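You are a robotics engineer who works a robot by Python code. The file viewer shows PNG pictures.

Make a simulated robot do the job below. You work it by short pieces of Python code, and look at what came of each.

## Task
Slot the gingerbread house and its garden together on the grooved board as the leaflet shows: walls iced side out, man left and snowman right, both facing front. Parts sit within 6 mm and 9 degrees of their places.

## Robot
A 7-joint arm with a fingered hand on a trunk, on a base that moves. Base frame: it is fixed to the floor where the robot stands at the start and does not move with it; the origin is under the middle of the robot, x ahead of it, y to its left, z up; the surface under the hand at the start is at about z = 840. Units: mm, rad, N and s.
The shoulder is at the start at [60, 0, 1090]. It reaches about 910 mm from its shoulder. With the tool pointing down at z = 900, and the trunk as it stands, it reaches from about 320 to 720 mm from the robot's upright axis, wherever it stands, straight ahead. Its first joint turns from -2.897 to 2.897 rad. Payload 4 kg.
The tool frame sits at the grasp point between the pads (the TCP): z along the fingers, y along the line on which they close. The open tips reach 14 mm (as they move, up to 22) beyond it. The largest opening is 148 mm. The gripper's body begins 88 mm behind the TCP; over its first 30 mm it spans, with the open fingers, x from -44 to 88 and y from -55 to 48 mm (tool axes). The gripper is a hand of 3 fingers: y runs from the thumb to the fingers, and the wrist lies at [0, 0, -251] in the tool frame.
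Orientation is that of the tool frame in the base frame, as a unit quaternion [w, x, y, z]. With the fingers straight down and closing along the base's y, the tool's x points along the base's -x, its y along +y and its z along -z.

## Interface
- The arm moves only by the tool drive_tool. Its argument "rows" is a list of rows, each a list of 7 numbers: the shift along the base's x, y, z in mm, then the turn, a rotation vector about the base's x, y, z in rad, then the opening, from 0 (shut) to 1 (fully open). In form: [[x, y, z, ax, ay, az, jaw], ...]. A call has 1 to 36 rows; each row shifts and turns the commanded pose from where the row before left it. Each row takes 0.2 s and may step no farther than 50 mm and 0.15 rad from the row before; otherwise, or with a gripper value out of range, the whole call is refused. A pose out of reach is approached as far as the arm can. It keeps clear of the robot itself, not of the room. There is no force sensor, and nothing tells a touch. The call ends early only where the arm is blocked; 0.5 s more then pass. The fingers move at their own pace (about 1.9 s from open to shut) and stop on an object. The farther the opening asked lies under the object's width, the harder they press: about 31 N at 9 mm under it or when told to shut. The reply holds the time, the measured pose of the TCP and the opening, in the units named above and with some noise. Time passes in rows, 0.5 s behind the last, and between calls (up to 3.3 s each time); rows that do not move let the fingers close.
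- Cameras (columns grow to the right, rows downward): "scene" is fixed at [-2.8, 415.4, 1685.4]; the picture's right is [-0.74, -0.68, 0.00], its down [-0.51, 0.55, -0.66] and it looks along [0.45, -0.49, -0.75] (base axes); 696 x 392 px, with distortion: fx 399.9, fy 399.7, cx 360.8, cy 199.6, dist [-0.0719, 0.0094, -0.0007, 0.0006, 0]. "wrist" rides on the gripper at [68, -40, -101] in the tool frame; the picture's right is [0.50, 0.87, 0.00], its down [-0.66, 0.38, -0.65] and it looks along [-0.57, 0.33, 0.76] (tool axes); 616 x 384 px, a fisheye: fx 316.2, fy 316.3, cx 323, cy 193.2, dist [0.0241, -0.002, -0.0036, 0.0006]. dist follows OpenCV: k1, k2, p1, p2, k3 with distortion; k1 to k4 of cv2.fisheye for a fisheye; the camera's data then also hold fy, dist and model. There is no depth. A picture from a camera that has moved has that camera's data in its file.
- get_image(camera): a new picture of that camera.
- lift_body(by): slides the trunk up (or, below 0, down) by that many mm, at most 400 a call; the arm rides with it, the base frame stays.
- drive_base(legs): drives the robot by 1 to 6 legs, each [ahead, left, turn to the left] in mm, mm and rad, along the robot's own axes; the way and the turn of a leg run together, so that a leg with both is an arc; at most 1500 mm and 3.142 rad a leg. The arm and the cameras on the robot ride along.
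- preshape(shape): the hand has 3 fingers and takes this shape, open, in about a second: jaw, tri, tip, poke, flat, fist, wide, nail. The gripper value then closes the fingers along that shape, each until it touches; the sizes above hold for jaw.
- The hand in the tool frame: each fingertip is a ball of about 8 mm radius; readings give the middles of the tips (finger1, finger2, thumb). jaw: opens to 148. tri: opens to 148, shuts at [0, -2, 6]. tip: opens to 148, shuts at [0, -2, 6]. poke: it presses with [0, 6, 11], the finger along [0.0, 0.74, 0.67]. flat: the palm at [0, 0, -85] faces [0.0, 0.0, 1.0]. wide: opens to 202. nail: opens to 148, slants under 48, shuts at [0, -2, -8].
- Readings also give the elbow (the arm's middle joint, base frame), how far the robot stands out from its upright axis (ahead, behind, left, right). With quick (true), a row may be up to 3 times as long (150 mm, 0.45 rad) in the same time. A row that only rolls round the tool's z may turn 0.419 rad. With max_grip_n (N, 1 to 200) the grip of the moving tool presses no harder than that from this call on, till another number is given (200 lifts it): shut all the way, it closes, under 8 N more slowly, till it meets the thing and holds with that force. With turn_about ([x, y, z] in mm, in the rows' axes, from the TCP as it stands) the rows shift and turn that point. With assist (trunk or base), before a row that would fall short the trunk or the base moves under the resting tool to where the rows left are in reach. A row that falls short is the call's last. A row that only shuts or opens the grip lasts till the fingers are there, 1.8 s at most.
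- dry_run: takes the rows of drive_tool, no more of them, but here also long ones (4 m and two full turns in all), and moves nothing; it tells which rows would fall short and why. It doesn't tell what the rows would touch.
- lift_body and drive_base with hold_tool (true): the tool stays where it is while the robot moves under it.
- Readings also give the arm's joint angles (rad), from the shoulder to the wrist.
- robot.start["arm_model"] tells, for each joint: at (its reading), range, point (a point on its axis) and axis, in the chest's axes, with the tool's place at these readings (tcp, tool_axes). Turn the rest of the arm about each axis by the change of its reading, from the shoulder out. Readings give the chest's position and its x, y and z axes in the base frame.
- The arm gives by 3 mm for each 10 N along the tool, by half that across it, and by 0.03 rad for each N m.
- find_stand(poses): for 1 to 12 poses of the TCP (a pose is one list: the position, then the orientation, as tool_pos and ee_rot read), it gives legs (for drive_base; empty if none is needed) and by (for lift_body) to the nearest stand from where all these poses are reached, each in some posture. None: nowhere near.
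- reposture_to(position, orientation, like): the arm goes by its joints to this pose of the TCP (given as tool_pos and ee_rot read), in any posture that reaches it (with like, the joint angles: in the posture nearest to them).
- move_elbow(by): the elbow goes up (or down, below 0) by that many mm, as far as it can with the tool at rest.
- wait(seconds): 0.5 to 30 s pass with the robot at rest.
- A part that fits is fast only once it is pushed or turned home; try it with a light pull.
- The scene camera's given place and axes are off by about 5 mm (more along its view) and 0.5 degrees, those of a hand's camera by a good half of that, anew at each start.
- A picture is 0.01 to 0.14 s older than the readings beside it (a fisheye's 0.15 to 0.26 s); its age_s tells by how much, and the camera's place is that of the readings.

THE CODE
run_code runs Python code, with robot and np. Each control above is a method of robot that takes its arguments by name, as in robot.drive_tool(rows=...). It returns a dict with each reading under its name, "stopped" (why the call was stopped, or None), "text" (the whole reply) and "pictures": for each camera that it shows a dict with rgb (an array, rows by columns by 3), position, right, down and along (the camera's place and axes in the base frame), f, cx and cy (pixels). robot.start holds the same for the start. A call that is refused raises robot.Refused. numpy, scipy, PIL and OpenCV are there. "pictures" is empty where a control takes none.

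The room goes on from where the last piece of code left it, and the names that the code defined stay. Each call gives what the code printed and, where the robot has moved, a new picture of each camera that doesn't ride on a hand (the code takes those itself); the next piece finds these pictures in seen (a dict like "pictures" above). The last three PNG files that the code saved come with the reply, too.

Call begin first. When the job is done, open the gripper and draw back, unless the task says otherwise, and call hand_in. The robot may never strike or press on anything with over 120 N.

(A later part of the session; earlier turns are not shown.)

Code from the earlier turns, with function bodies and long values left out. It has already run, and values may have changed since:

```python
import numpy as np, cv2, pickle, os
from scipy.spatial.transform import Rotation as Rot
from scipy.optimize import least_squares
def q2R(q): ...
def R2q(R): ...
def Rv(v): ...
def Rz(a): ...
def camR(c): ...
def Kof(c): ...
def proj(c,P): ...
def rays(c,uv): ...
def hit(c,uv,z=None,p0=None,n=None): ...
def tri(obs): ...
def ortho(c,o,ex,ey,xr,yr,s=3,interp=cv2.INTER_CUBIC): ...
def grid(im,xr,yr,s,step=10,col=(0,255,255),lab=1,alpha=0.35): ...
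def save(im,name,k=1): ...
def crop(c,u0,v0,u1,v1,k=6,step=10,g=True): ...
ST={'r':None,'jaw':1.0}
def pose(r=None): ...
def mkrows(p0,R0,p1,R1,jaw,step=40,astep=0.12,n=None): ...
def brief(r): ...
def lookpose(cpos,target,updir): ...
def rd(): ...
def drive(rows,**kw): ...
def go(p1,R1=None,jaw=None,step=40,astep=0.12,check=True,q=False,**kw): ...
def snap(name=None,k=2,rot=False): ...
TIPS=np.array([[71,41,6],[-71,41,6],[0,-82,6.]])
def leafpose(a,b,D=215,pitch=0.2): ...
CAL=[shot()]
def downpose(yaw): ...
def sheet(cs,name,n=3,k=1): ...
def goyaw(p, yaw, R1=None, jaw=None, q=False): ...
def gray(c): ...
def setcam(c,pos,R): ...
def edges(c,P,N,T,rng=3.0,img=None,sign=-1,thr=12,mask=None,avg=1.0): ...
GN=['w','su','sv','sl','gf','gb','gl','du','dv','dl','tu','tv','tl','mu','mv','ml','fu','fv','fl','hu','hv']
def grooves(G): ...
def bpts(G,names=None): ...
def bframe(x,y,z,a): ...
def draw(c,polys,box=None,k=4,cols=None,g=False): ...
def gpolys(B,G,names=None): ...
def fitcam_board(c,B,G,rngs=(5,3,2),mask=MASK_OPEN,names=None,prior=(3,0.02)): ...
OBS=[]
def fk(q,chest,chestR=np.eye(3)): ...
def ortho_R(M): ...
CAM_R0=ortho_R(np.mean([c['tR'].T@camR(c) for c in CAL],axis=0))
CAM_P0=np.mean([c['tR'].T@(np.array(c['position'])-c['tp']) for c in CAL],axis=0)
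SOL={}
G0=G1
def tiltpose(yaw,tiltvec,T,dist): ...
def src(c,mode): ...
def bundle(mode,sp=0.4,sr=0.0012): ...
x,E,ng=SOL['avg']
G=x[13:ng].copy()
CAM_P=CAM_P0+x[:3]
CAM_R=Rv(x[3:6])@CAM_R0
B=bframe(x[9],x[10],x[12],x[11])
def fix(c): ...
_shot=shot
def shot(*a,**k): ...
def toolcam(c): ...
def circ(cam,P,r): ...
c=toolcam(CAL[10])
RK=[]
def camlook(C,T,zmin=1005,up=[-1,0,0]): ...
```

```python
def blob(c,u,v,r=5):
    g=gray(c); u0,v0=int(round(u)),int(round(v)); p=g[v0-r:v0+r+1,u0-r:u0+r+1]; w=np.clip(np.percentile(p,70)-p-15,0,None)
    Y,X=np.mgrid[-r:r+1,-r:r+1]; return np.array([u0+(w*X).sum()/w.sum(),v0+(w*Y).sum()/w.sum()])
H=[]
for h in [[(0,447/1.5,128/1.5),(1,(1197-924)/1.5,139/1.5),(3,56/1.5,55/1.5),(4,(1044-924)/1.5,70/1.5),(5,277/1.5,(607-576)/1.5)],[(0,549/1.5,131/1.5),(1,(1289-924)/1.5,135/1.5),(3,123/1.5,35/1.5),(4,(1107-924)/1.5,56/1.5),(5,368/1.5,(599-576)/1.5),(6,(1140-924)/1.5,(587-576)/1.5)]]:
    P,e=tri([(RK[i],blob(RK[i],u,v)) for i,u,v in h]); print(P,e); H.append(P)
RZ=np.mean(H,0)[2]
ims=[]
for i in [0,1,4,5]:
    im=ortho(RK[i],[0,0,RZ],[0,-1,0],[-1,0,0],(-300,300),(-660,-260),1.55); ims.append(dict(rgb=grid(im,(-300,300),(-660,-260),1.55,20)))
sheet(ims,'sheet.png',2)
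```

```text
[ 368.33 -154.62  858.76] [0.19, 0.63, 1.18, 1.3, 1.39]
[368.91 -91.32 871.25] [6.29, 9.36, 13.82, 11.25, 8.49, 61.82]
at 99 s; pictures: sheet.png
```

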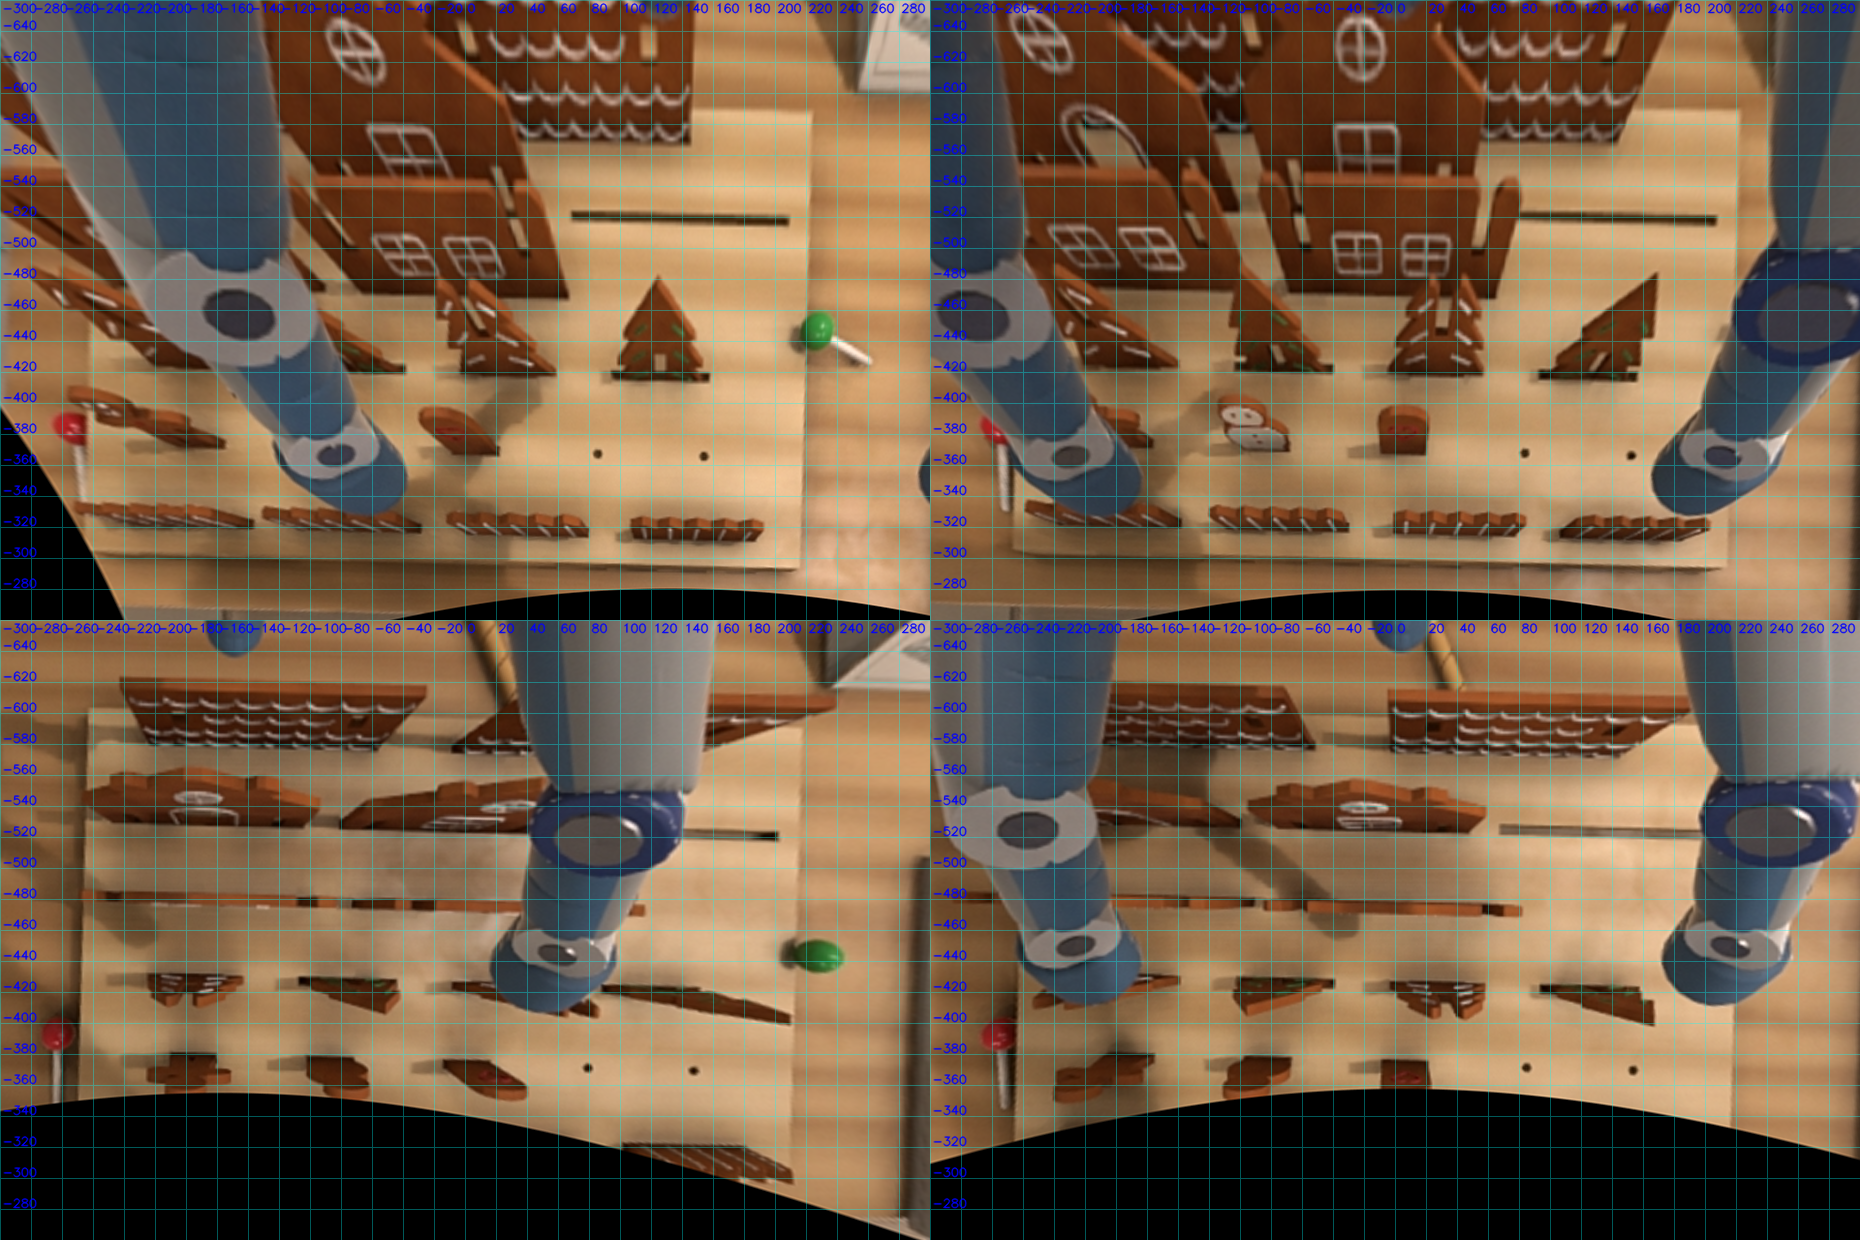

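```python
H=[]
for h in [[(0,447/1.5,128/1.5),(1,(1197-924)/1.5,139/1.5),(3,56/1.5,55/1.5),(4,(1044-924)/1.5,70/1.5),(5,277/1.5,(607-576)/1.5),(6,(1140-924)/1.5,(587-576)/1.5)],[(0,549/1.5,131/1.5),(1,(1289-924)/1.5,135/1.5),(3,123/1.5,35/1.5),(4,(1107-924)/1.5,56/1.5),(5,368/1.5,(599-576)/1.5)]]:
    P,e=tri([(RK[i],blob(RK[i],u,v)) for i,u,v in h]); print(P,e); H.append(P)
    for i,u,v in h: print('   ',i,hit(RK[i],blob(RK[i],u,v),z=859.4))
RZ=859.4
RF=bframe(0,0,RZ,-0.025)
def rowo(x): return np.array([x,0,RZ])
ru=RF[1][:,0]; rv=RF[1][:,1]; UZ=np.array([0,0,1.])
def rowview(c,x,ur,zr,s,step=10):
    im=ortho(c,rowo(x),ru,-UZ,ur,(-zr[1],-zr[0]),s); return grid(im,ur,(-zr[1],-zr[0]),s,step,alpha=0.22)
save(np.vstack([rowview(RK[6],472.5,(-100,90),(-10,80),8),rowview(RK[3],472.5,(-260,-70),(-10,80),8)]),'o.png')
```

```text
[ 368.37 -154.67  858.79] [0.24, 0.57, 1.17, 1.35, 1.35, 0.37]
    0 [[ 368.08 -154.38  859.4 ]]
    1 [[ 368.57 -154.95  859.4 ]]
    3 [[ 369.52 -152.77  859.4 ]]
    4 [[ 367.61 -152.47  859.4 ]]
    5 [[ 367.83 -156.    859.4 ]]
    6 [[ 368.55 -154.62  859.4 ]]
[370.01 -84.74 858.67] [0.27, 0.56, 1.31, 1.25, 1.45]
    0 [[369.63 -84.58 859.4 ]]
    1 [[370.16 -85.02 859.4 ]]
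    3 [[371.22 -83.26 859.4 ]]
    4 [[369.38 -82.95 859.4 ]]
    5 [[369.58 -86.06 859.4 ]]
at 99 s; pictures: o.png
```

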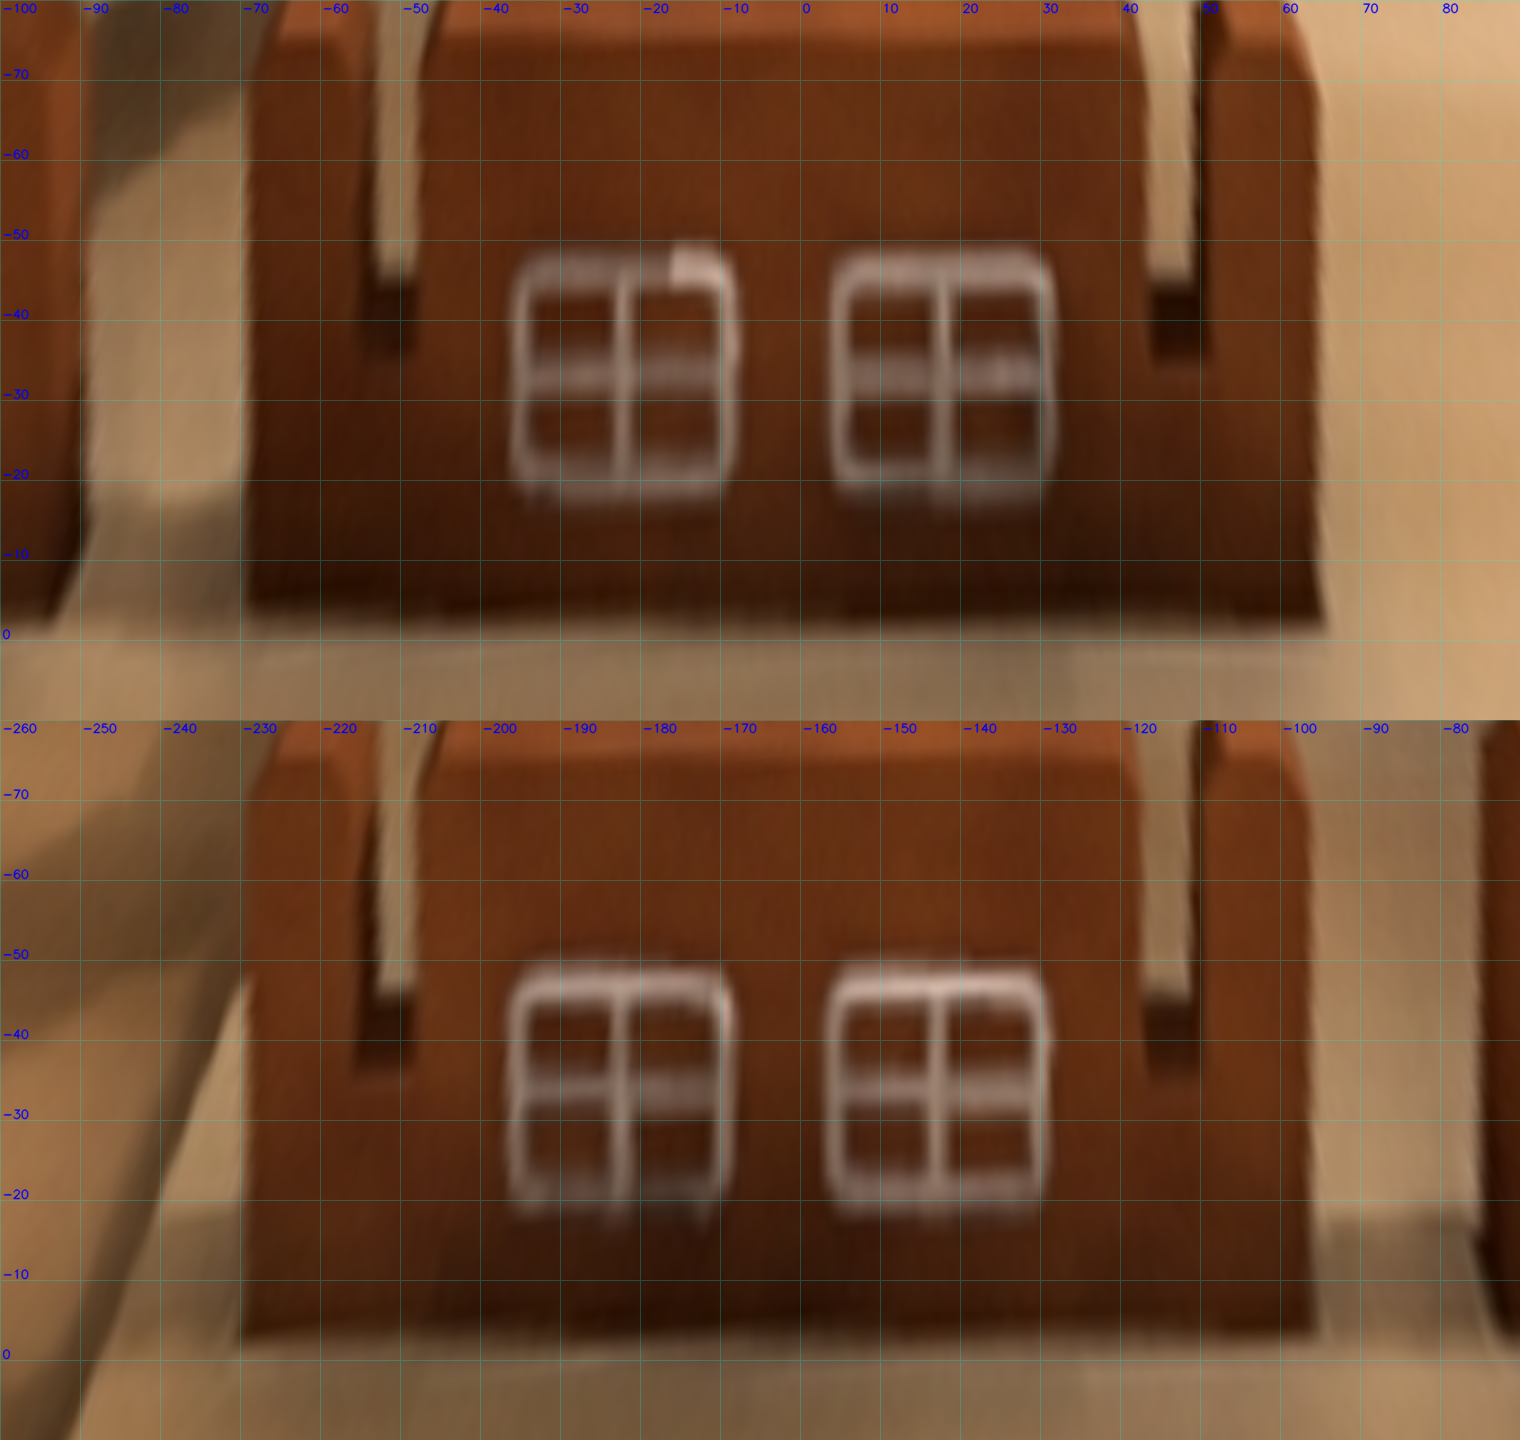

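```python
goyaw([400,-330,1060],-np.pi/2)
prev=None
for i in range(6):
    c=shot(w=0.5); c2,xx,o,e=fitcam_board(c,B,G); print(c['hp'],xx[:3],np.degrees(xx[3:]),c2['position'],c['chest'],len(o[0]))
def setjaw(j,**kw):
    r=drive([[0,0,0,0,0,0,float(j)]],**kw); return r
FC=[]
for j in [0.6,0.4,0.25,0.15,0.08,0.04,0.0]:
    r=setjaw(j); c=shot(); FC.append(c); print(j,c['grip'],c['tips'].tolist())
ims=[dict(rgb=draw(toolcam(c),[circ(toolcam(c),t,8) for t in c['tips']],k=1)) for c in FC[1:]]
sheet(ims,'sheet.png',3)
s=robot.get_image(camera='scene')['pictures']['scene']; save(crop(s,330,20,500,200,5,g=False),'s.png')
```

```text
t=101 pos [ 399.4 -326.8 1058. ] w 148.1 q [ 0.23  0.15 -0.3   1.88  0.04  1.12 -0.54] 
[ 399.5  -327.2  1057.38] [-0.02  0.38  0.67] [ 0.02 -0.08  0.03] [ 358.89 -256.39 1164.19] [  -4.  -139.8 1089.3] 167
[ 399.51 -327.16 1057.38] [0.03 0.39 0.67] [ 0.01 -0.07  0.05] [ 358.94 -256.32 1164.19] [  -4.  -139.8 1089.3] 167
[ 399.51 -327.11 1057.38] [-0.06  0.39  0.61] [ 0.   -0.08  0.06] [ 358.85 -256.28 1164.12] [  -4.  -139.8 1089.3] 167
[ 399.51 -327.16 1057.38] [-0.    0.41  0.65] [ 0.01 -0.07  0.05] [ 358.91 -256.31 1164.16] [  -4.  -139.8 1089.3] 167
[ 399.51 -327.16 1057.38] [0.03 0.42 0.65] [ 0.   -0.07  0.05] [ 358.94 -256.29 1164.17] [  -4.  -139.8 1089.3] 167
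[ 399.51 -327.16 1057.38] [-0.02  0.41  0.66] [ 0.01 -0.08  0.06] [ 358.89 -256.31 1164.17] [  -4.  -139.8 1089.3] 167
0.6 89.3 [[46.0, 26.9, 6.7], [-45.4, 25.5, 5.4], [0.1, -53.4, 5.8]]
0.4 59.4 [[31.7, 18.5, 5.7], [-32.3, 18.1, 5.8], [0.0, -37.4, 6.1]]
0.25 36.4 [[22.7, 13.2, 6.2], [-22.8, 13.5, 5.9], [0.3, -26.6, 6.5]]
0.15 22.5 [[17.0, 10.4, 5.5], [-17.1, 10.6, 6.2], [-0.4, -18.2, 5.7]]
0.08 12.6 [[11.5, 6.3, 6.2], [-12.6, 7.6, 5.9], [-0.4, -13.9, 6.2]]
0.04 6.2 [[10.6, 4.7, 6.6], [-9.9, 5.7, 5.2], [-0.1, -10.8, 5.8]]
0.0 0.2 [[4.6, 2.7, 5.3], [-4.8, 3.1, 5.0], [-0.8, -4.9, 5.3]]
at 117 s; pictures: scene, sheet.png, s.png
```

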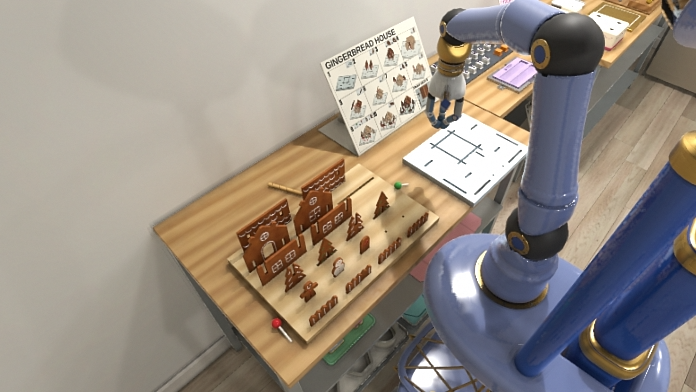

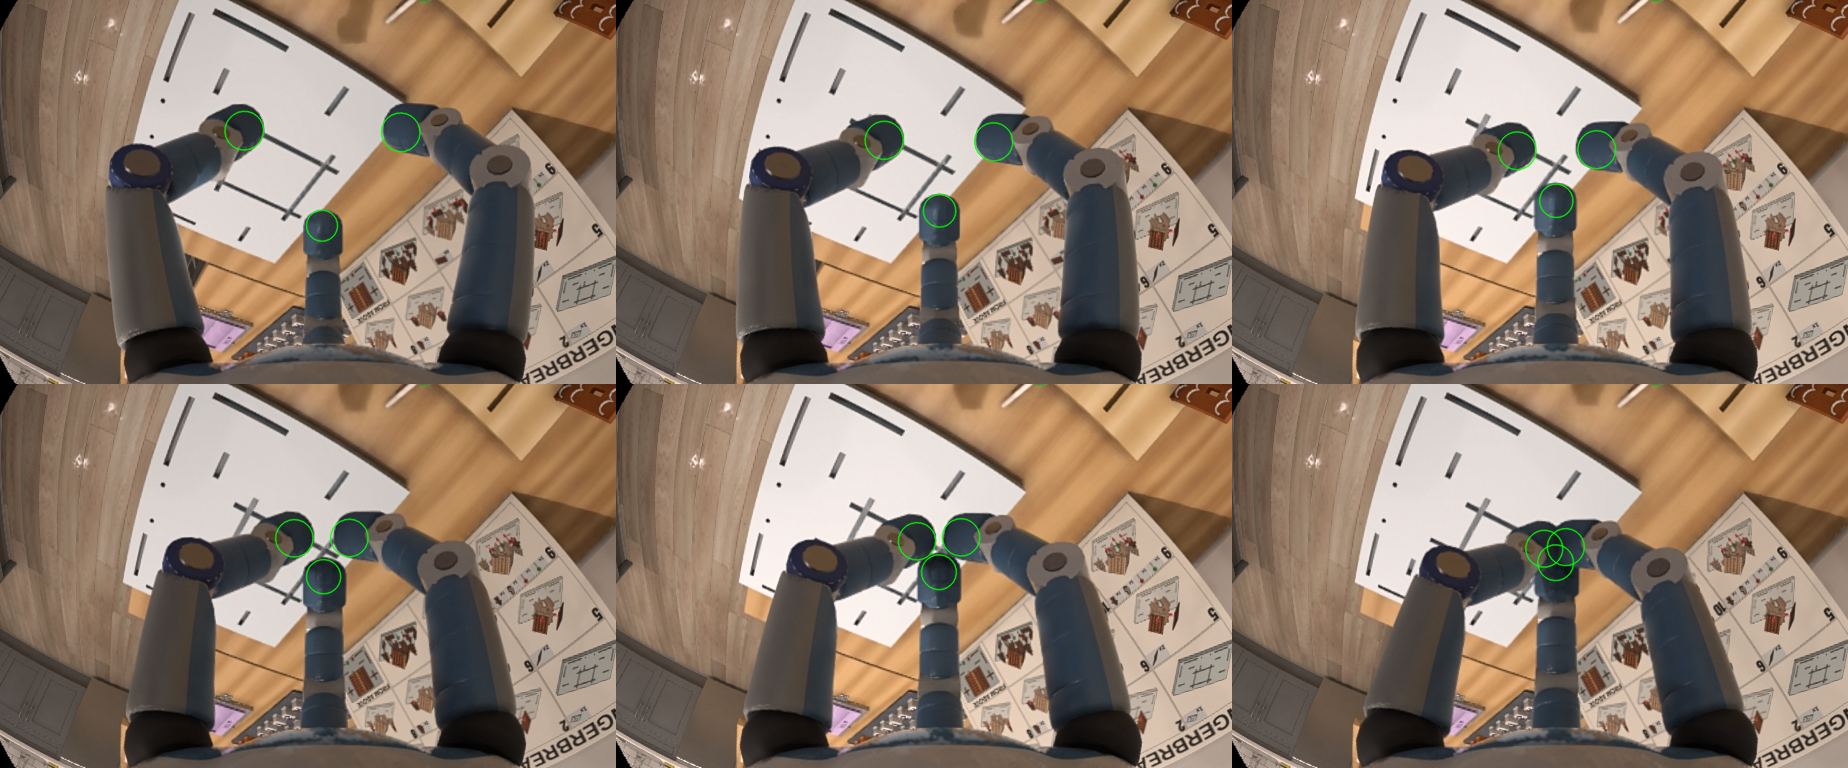

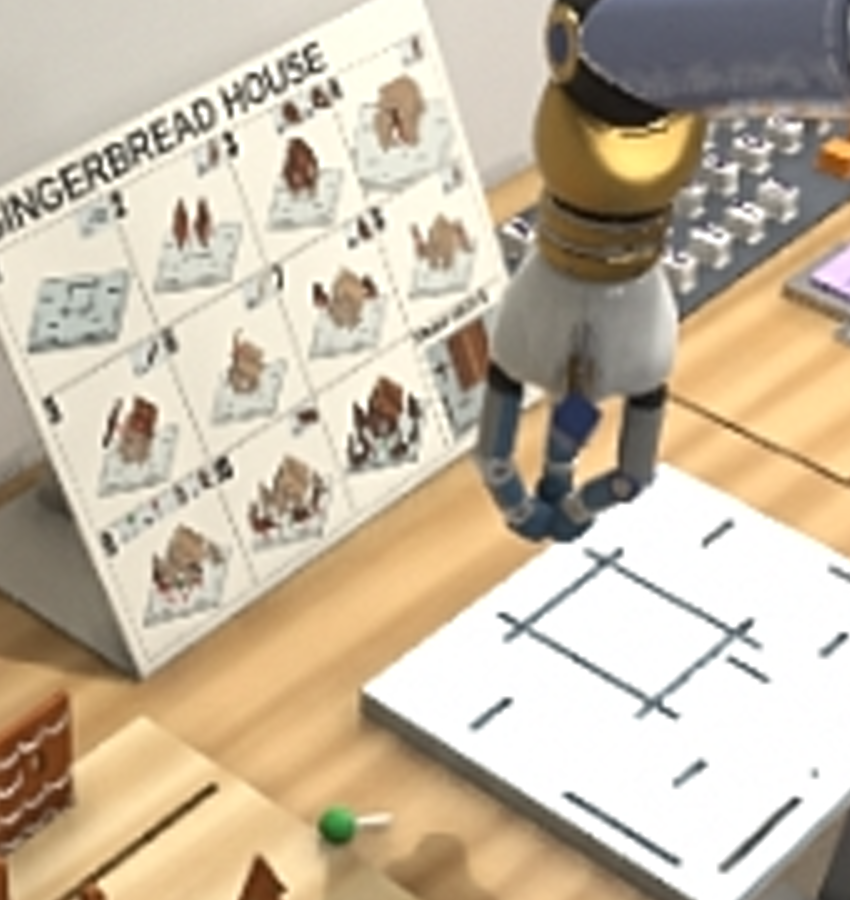

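```python
ims=[crop(c,140,90,340,230,4.5,10) for c in [FC[0],FC[2],FC[3],FC[4]]]
save(np.vstack([np.hstack(ims[:2]),np.hstack(ims[2:])]),'o.png')
for sh in ['tip','nail','tri']:
    r=robot.preshape(shape=sh); ST['r']=r; ST['jaw']=1
    for j in [0.25,0.08]:
        setjaw(j); c=shot(); FC.append(c); print(sh,j,c['grip'],c['tips'].tolist())
ims=[dict(rgb=draw(toolcam(c),[circ(toolcam(c),t,8) for t in c['tips']],k=1)) for c in FC[-6:]]
sheet([ims[i] for i in (0,2,4,1,3,5)],'sheet.png',3)
r=robot.preshape(shape='jaw'); ST['r']=r; ST['jaw']=1
```

```text
tip 0.25 37.3 [[23.1, 13.2, 6.4], [-23.2, 13.2, 6.2], [0.6, -26.3, 5.9]]
tip 0.08 12.4 [[10.9, 6.5, 4.6], [-12.2, 7.2, 5.8], [-0.1, -13.8, 6.2]]
nail 0.25 36.7 [[23.0, 13.3, -7.7], [-22.5, 12.8, -7.3], [-0.3, -27.3, -7.8]]
nail 0.08 11.9 [[11.5, 6.2, -7.6], [-12.5, 7.3, -8.3], [0.3, -14.2, -7.8]]
tri 0.25 35.7 [[21.9, 13.0, 6.0], [-22.7, 12.9, 6.3], [0.0, -26.9, 7.1]]
tri 0.08 11.7 [[11.9, 6.7, 5.6], [-12.0, 6.2, 5.5], [0.0, -13.3, 6.0]]
at 137 s; pictures: scene, o.png, sheet.png
```

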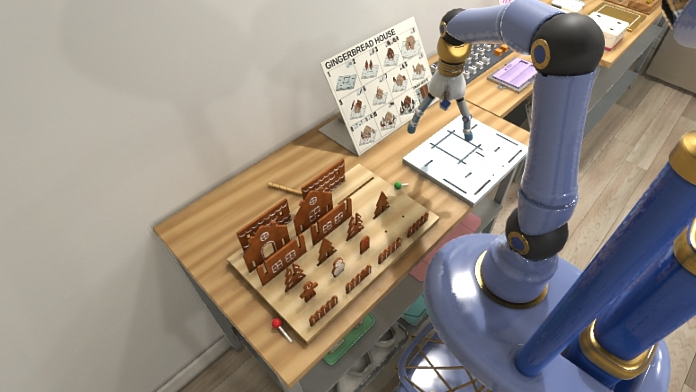

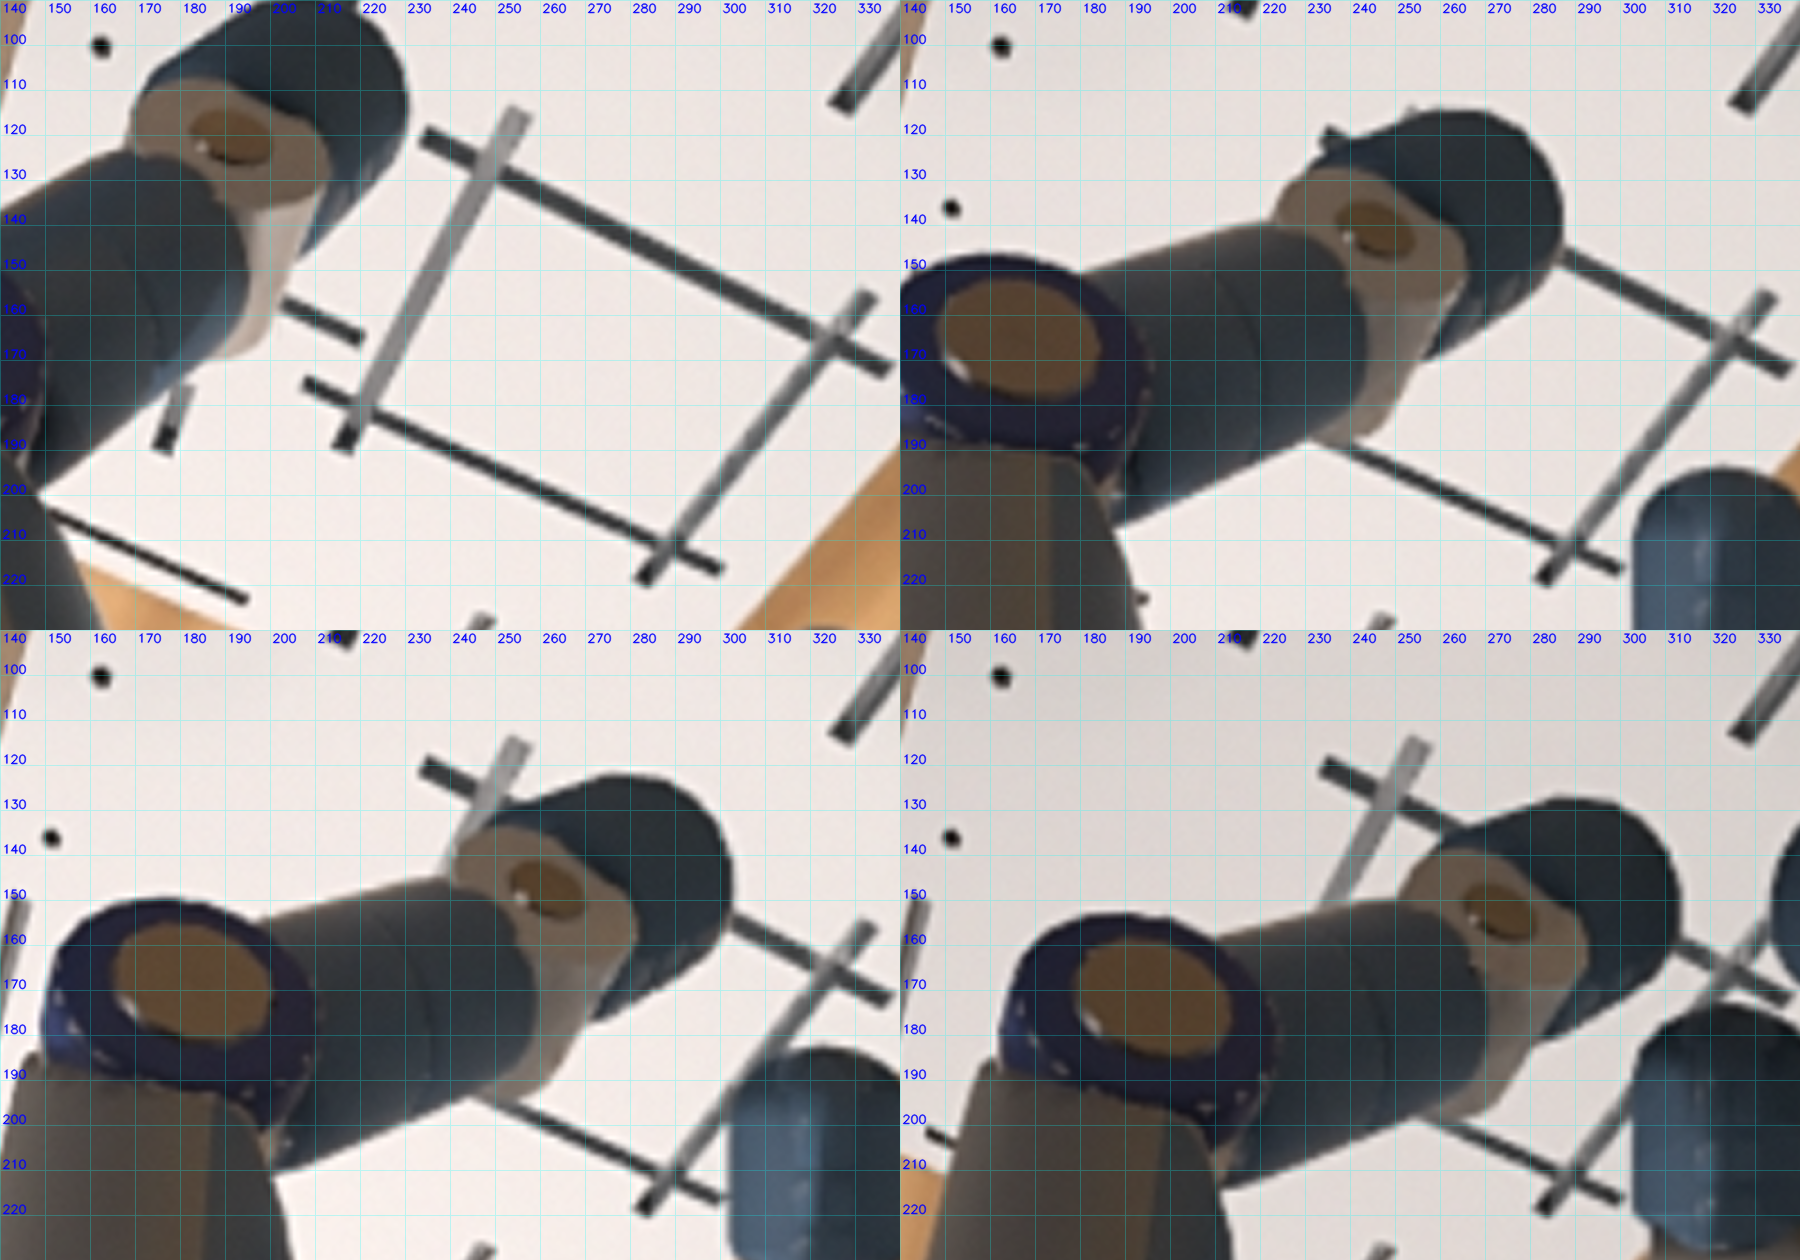

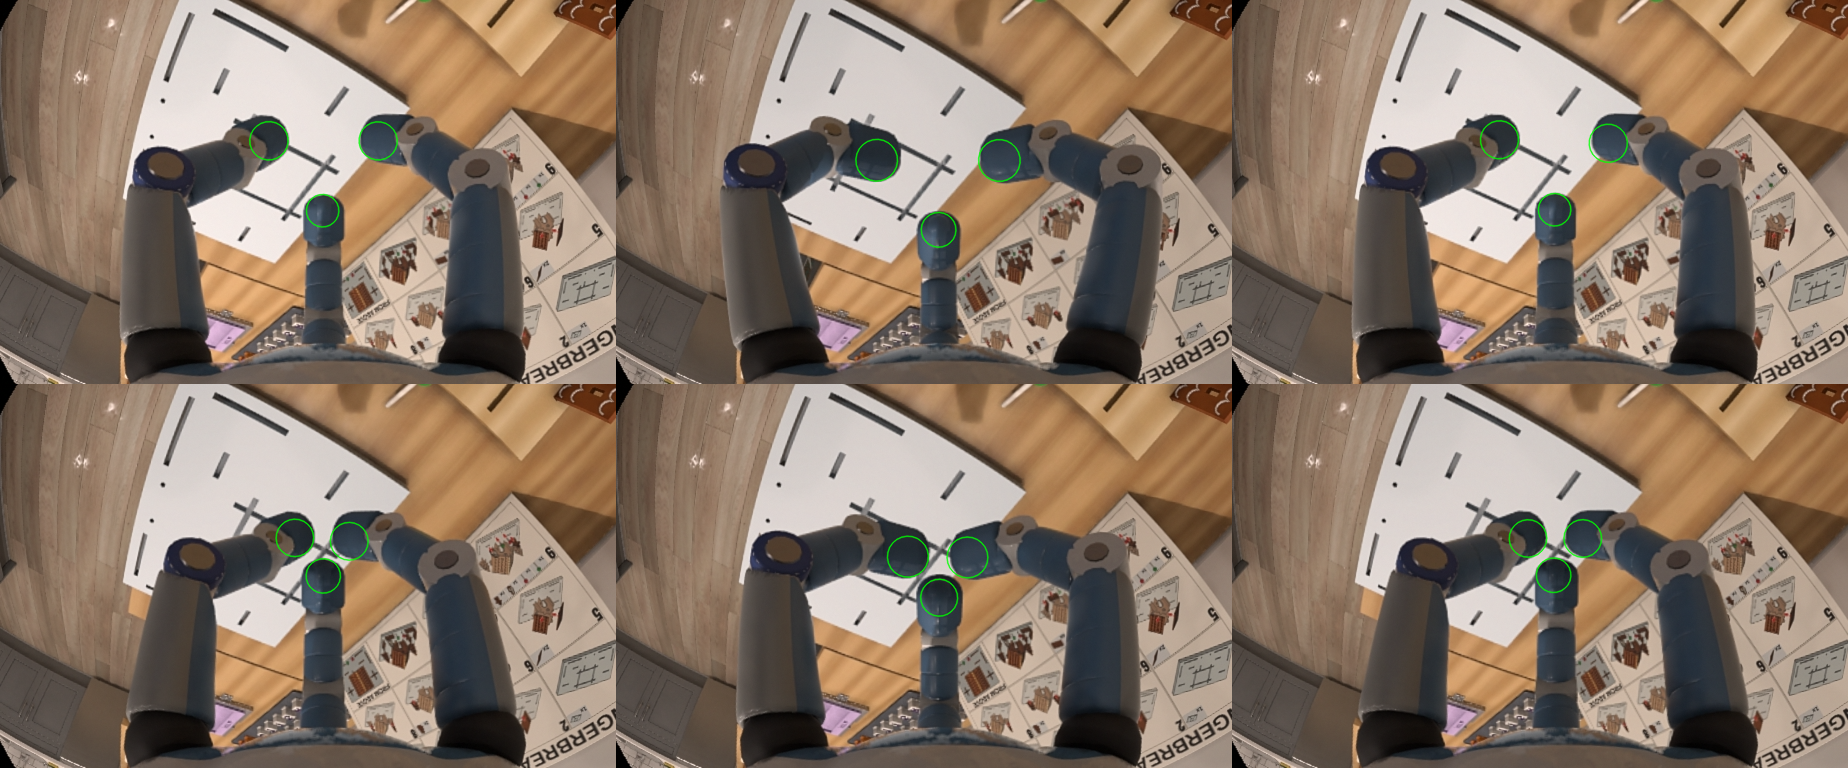

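```python
tc=toolcam(FC[0])
for w,pip,dip in [(148,(123.5,164),(136,97)),(89,(111,163),(191,120.5)),(36.4,(166,165),(245.5,141)),(22.5,(182.5,168.5),(261,148)),(12.6,(196,172),(273.5,152.5)),('nail37',(756-616,161),(833-616,129)),('nail12',(779-616,552-384),(864-616,523-384))]:
    print(w,hit(tc,pip,p0=[10,0,0],n=np.array([1.,0,0])),hit(tc,dip,p0=[9,0,0],n=np.array([1.,0,0])))
print(hit(tc,(165,350),p0=[0,0,0],n=np.array([1.,0,0])))
for c in FC[:5]: print(c['tips'][2])
```

```text
148 [[ 10.   -64.62 -47.75]] [[  9.   -77.09 -16.41]]
89 [[ 10.   -67.64 -49.23]] [[  9.   -55.84 -16.12]]
36.4 [[ 10.  -54.5 -41.7]] [[  9.   -35.86 -14.08]]
22.5 [[ 10.   -49.97 -40.38]] [[  9.   -29.92 -14.11]]
12.6 [[ 10.   -46.14 -39.53]] [[  9.   -25.16 -13.45]]
nail37 [[ 10.   -61.31 -44.3 ]] [[  9.   -46.57 -14.48]]
nail12 [[ 10.   -54.78 -43.23]] [[  9.   -35.28 -12.3 ]]
[[  0.   -38.65 -84.97]]
[  0.1 -53.4   5.8]
[  0.  -37.4   6.1]
[  0.3 -26.6   6.5]
[ -0.4 -18.2   5.7]
[ -0.4 -13.9   6.2]
at 137 s; pictures: none, as the robot has not moved
```

```python
lib5 = r'''
TH=5.0
FANG=np.radians([30,150,270])
def fingerpts(rho,shape='jaw'):
    """per finger: base, pip, dip, tip in the tool frame"""
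    out=[]; rho=np.ones(3)*rho
    for a,r in zip(FANG,rho):
        if shape=='nail':
            pip=(np.interp(r,[8,14,27,32],[51,54.8,61.3,63]),-44); dip=(r+20.5,-13); tip=(r,-8)
        else:
            pip=(np.interp(r,[8,14,19,26.5,53,82],[42,46.1,50,54.5,67.6,64.6]),np.interp(r,[14,26.5,53,82],[-39.5,-41.7,-49,-48])); dip=(np.interp(r,[8,14,26.5,53,82],[19.5,25.2,35.9,55.8,77]),-14); tip=(r,6)
        out.append(np.array([[x*np.cos(a),x*np.sin(a),z] for x,z in [(37,-92),pip,dip,tip]]))
    return out
def handspheres(rho,shape='jaw'):
    S=[]
    for f in fingerpts(rho,shape):
        for j,(r0,r1,n) in enumerate([(11,10.5,10),(10,9.5,8),(9.5,8,7)]):
            for t in np.linspace(0,1,n): S.append(np.r_[f[j]*(1-t)+f[j+1]*t,r0*(1-t)+r1*t])
    for a in np.linspace(0,2*np.pi,12,endpoint=False): S.append([34*np.cos(a),34*np.sin(a),-98,13]); S.append([17*np.cos(a),17*np.sin(a),-98,13])
    S.append([0,0,-98,13]); S.append([70,-41,-112,20]); S.append([50,-29,-120,12])
    S+= [[0,0,-130,46],[0,0,-170,36],[0,0,-210,42],[0,0,-251,50]]
    return np.array(S,float)
def rho_of(c): return np.hypot(c['tips'][:,0],c['tips'][:,1])
def fmask(c,grow=2.5,shape='jaw',only=(0,1,2)):
    tc=setcam(c,CAM_P,CAM_R); m=np.zeros(c['rgb'].shape[:2],np.uint8); S=handspheres(rho_of(c),shape)[:75]
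    for j,s in enumerate(S):
        if j//25 not in only: continue
        d=np.linalg.norm(s[:3]-CAM_P); u=proj(tc,s[:3])[0]
        cv2.circle(m,(int(round(u[0])),int(round(u[1]))),int(np.ceil(316*1.08*np.arcsin(min(.9,(s[3]+1.2)/d))+grow)),1,-1)
    m[335:]=1; m[:40,:25]=1; m[-40:,:25]=1
    return m
def inpoly(poly,pts):
    poly=np.array(poly,float); x,y=pts[:,0,None],pts[:,1,None]; a=poly; b=np.roll(poly,-1,0)
    cr=((a[:,1]>y)!=(b[:,1]>y))&(x<(b[:,0]-a[:,0])*(y-a[:,1])/(b[:,1]-a[:,1]+1e-12)+a[:,0])
    return cr.sum(1)%2==1
def platedist(poly,X,P,t=None):
    t=t or TH
    L=(P-X[0])@X[1]; poly=np.array(poly,float); q=L[:,[0,2]]; a=poly; b=np.roll(poly,-1,0); e=b-a
    f=np.clip(((q[:,None]-a)*e).sum(2)/(e*e).sum(1),0,1); d=np.linalg.norm(q[:,None]-a-f[...,None]*e,axis=2).min(1)
    d=np.where(inpoly(poly,q),0,d); return np.hypot(d,np.clip(np.abs(L[:,1])-t/2,0,None))
def occluded(poly,X,cpos,P,t=None,grow=0.0):
    """is the line from the camera to P cut by the plate?"""
    t=t or TH
    C=(np.array(cpos)-X[0])@X[1]; L=(P-X[0])@X[1]; out=np.zeros(len(P),bool)
    for y in np.linspace(-t/2-grow,t/2+grow,5):
        f=(y-C[1])/(L[:,1]-C[1]+1e-9); Q=C+(L-C)*f[:,None]; Q[:,1]=0
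        ins=inpoly(poly,Q[:,[0,2]]) if grow==0 else platedist(poly,(np.zeros(3),np.eye(3)),Q,t)<grow
        out|=(f>0)&(f<1-0.3/np.linalg.norm(L-C,axis=1))&ins
    return out
def psamples(poly,sp=3.0,margin=1.2,skip=()):
    poly=np.array(poly,float); out=[]
    for j in range(len(poly)):
        if j in skip: continue
        l=np.linalg.norm(poly[(j+1)%len(poly)]-poly[j])
        if l<2*margin: continue
        n=max(1,int((l-2*margin)/sp)+1)
        for s in (np.linspace(margin,l-margin,n) if n>1 else [l/2]): out.append((j,s/l))
    return np.array(out)
def plocal(poly,S):
    poly=np.array(poly,float); j=S[:,0].astype(int); a=poly[j]; e=poly[(j+1)%len(poly)]-a; q=a+e*S[:,1,None]; e=e/np.linalg.norm(e,axis=1)[:,None]; z=np.zeros(len(q))
    return np.c_[q[:,0],z,q[:,1]],np.c_[e[:,1],z,-e[:,0]],np.c_[e[:,0],z,e[:,1]]
def silh(poly,X,cam,S,t=None):
    """for each sample the side (-1 iced, +1 back) on which the outline is seen"""
    P,N,T=plocal(poly,S); C=(np.array(cam['position'])-X[0])@X[1]
    near=np.sign(C[1]); vis=((C-P)*N).sum(1)>0
    return np.where(vis,-near,near)
def pworld(poly,X,S,side,t=None):
    t=t or TH
    P,N,T=plocal(poly,S); P[:,1]=side*t/2
    return X[0]+P@X[1].T,N@X[1].T,T@X[1].T
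def ppolys(poly,X,t=None,both=True):
    t=t or TH
    poly=np.array(poly,float); q=np.vstack([poly,poly[:1]])
    return [X[0]+np.c_[q[:,0],np.full(len(q),s*t/2),q[:,1]]@X[1].T for s in ((-1,1) if both else (-1,))]
def Xmove(X,d,piv=(0,0,0)):
    R=X[1]@Rv(d[3:6]); piv=np.array(piv,float); return X[0]+X[1]@(np.array(d[:3])+piv)-R@piv, R
def Xmul(A,Bb): return A[0]+A[1]@Bb[0], A[1]@Bb[1]
def Xinv(A): return -A[1].T@A[0], A[1].T
def Xdiff(A,Bb):
    D=Xmul(Xinv(A),Bb); return D[0],np.degrees(Rot.from_matrix(D[1]).as_rotvec())
def blue(c):
    if 'gb' not in c: c['gb']=c['rgb'].astype(float)@np.array([.15,.6,.25])
    return c['gb']
def fitplate(cams,model,X0,sig,par=None,psig=None,piv=(0,0,0),masks=None,rngs=(5,3,2),camsig=None,zmin=None,occ=(),skip=(),t=None,thr=10,sp=2.5,extra=None,hmin=None):
    """model: function of par giving the outline (counter-clockwise seen from the iced side). sig: prior for 3 shifts (mm), 3 turns (rad)"""
    if not callable(model): poly0=np.array(model,float); model=lambda p:poly0
    par=np.array([] if par is None else par,float); psig=np.array([] if psig is None else psig,float); n=len(cams); npar=len(par)
    sg=np.r_[sig,psig,np.tile(camsig,n) if camsig is not None else []]; x=np.zeros(len(sg))
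    for c in cams: blue(c)
    def un(x):
        d=x*sg; cs=cams
        if camsig is not None: cs=[setcam(c,np.array(c['position'])+d[6+npar+6*j:9+npar+6*j],Rv(d[9+npar+6*j:12+npar+6*j])@camR(c)) for j,c in enumerate(cams)]
        return Xmove(X0,d[:6],piv),par+d[6:6+npar],cs
    for rg in rngs:
        X,p,cs=un(x); poly=model(p); S=psamples(poly,sp,skip=skip); O=[]
        for j,c in enumerate(cs):
            side=silh(poly,X,c,S); P,N,T=pworld(poly,X,S,side,t)
            ok=~occluded(poly,X,c['position'],P+N*1.2,t)
            if zmin is not None: ok&=P[:,2]>zmin
            if hmin is not None: ok&=plocal(poly,S)[0][:,2]>hmin
            for op,oX in occ: ok&=~occluded(op,oX,c['position'],P,grow=1.0)
            idx=np.where(ok)[0]
            if len(idx)==0: O.append((S[:0],side[:0],np.zeros((0,2)),np.zeros((0,2)),np.zeros(0))); continue
            i,uv,nn,b=edges(c,P[idx],N[idx],T[idx],rg,img=blue(c),sign=1,thr=thr,mask=masks[j] if masks else fmask(c))
            O.append((S[idx[i]],side[idx[i]],uv,nn,np.clip(b/35,0.3,1)))
        def res(x):
            X,p,cs=un(x); poly=model(p); out=[]
            for c,(s,side,uv,nn,w) in zip(cs,O):
                if len(s): out.append(((proj(c,pworld(poly,X,s,side,t)[0])-uv)*nn).sum(1)*w/0.3)
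            r=np.concatenate(out); r=np.sign(r)*np.sqrt(np.log1p(r*r))
            return np.r_[r,x,extra(X) if extra else []]
        s=least_squares(res,x); x=s.x
    X,p,cs=un(x); cov=np.linalg.inv(s.jac.T@s.jac); sd=np.sqrt(np.diag(cov))*sg
    rr=[((proj(c,pworld(model(p),X,o[0],o[1],t)[0])-o[2])*o[3]).sum(1) if len(o[0]) else np.zeros(0) for c,o in zip(cs,O)]
    return dict(X=X,par=p,cams=cs,O=O,sd=sd[:6+npar],d=(x*sg)[:6],poly=model(p),res=rr,n=[len(o[0]) for o in O],med=float(np.median(np.abs(np.concatenate(rr)))),t=t)
def showfit(f,j=0,k=None,pad=14,more=(),width=900,lines=True):
    c=f['cams'][j]; pl=ppolys(f['poly'],f['X'],f['t']); uv=proj(c,np.vstack(pl))
    box=(int(max(0,uv[:,0].min()-pad)),int(max(0,uv[:,1].min()-pad)),int(min(616,uv[:,0].max()+pad)),int(min(384,uv[:,1].max()+pad)))
    k=k or width/max(box[2]-box[0],box[3]-box[1])
    im=draw(c,(pl if lines else [])+list(more),box,k,cols=([(0,255,0),(0,200,255)] if lines else [])+[(255,0,255)]*len(more))
    for u,r in zip(f['O'][j][2],f['res'][j]): cv2.circle(im,tuple(int(round(x)) for x in (u-box[:2])*k),2,(255,255,0) if abs(r)<0.6 else (255,0,0),-1)
    return im
def tile(ims,name,n=2):
    h=max(i.shape[0] for i in ims); w=max(i.shape[1] for i in ims); ims=[np.pad(i,((0,h-i.shape[0]),(0,w-i.shape[1]),(0,0))) for i in ims]
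    while len(ims)%n: ims.append(np.zeros_like(ims[0]))
    save(np.vstack([np.hstack(ims[i:i+n]) for i in range(0,len(ims),n)]),name)
def rep(f): print('d',f['d'][:3],np.degrees(f['d'][3:]),'sd',f['sd'][:3],np.degrees(f['sd'][3:6]),'par',f['par'],f['sd'][6:],'n',f['n'],'med %.2f'%f['med'])
def sym(half): return np.array(list(half)+[(-a,h) for a,h in half[::-1] if a!=0],float)
'''
open('lib5.py','w').write(lib5); exec(lib5)
DEP=12.0
def wallm(p):
    W,H,s,sw,sb=p
    return sym([(W/2,0),(W/2,H-7),(W/2-3,H),(s+sw/2+3,H),(s+sw/2,H-7),(s+sw/2,sb),(s-sw/2,sb),(s-sw/2,H-7),(s-sw/2-3,H)])
def rackX(x,u): return rowo(x)+ru*u-UZ*DEP, RF[1]
CS=np.array([.6,.6,.6,.001,.001,.001]); FW=[]
for u,ids in [(-2.5,[0,1,2,5,6]),(-163,[1,2,3,4])]:
    f=fitplate([RK[i] for i in ids],wallm,rackX(476,u),[3,3,1e-3,.03,1e-4,.02],[134,84,50,7,45],[2,3,.5,1,3],camsig=CS,zmin=RZ+3); rep(f); FW.append(f); print(f['X'][0])
tile([showfit(FW[0],4),showfit(FW[0],3),showfit(FW[1],2),showfit(FW[1],1)],'o.png')
```

```text
d [ 0.41  0.71 -0.  ] [ 1.01  0.   -0.01] sd [0.31 0.48 0.  ] [0.12 0.01 0.06] par [135.07  80.23  49.81   7.62  44.71] [0.32 0.59 0.12 0.08 0.69] n [101, 135, 67, 131, 124] med 0.18
[476.76   2.07 847.4 ]
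d [ 0.66 -0.69 -0.  ] [-0.91 -0.   -0.2 ] sd [0.39 0.54 0.  ] [0.13 0.01 0.07] par [134.84  78.6   49.8    7.51  44.67] [0.42 0.71 0.16 0.11 0.82] n [56, 123, 120, 121] med 0.20
[479.36 162.31 847.4 ]
at 137 s; pictures: o.png
```

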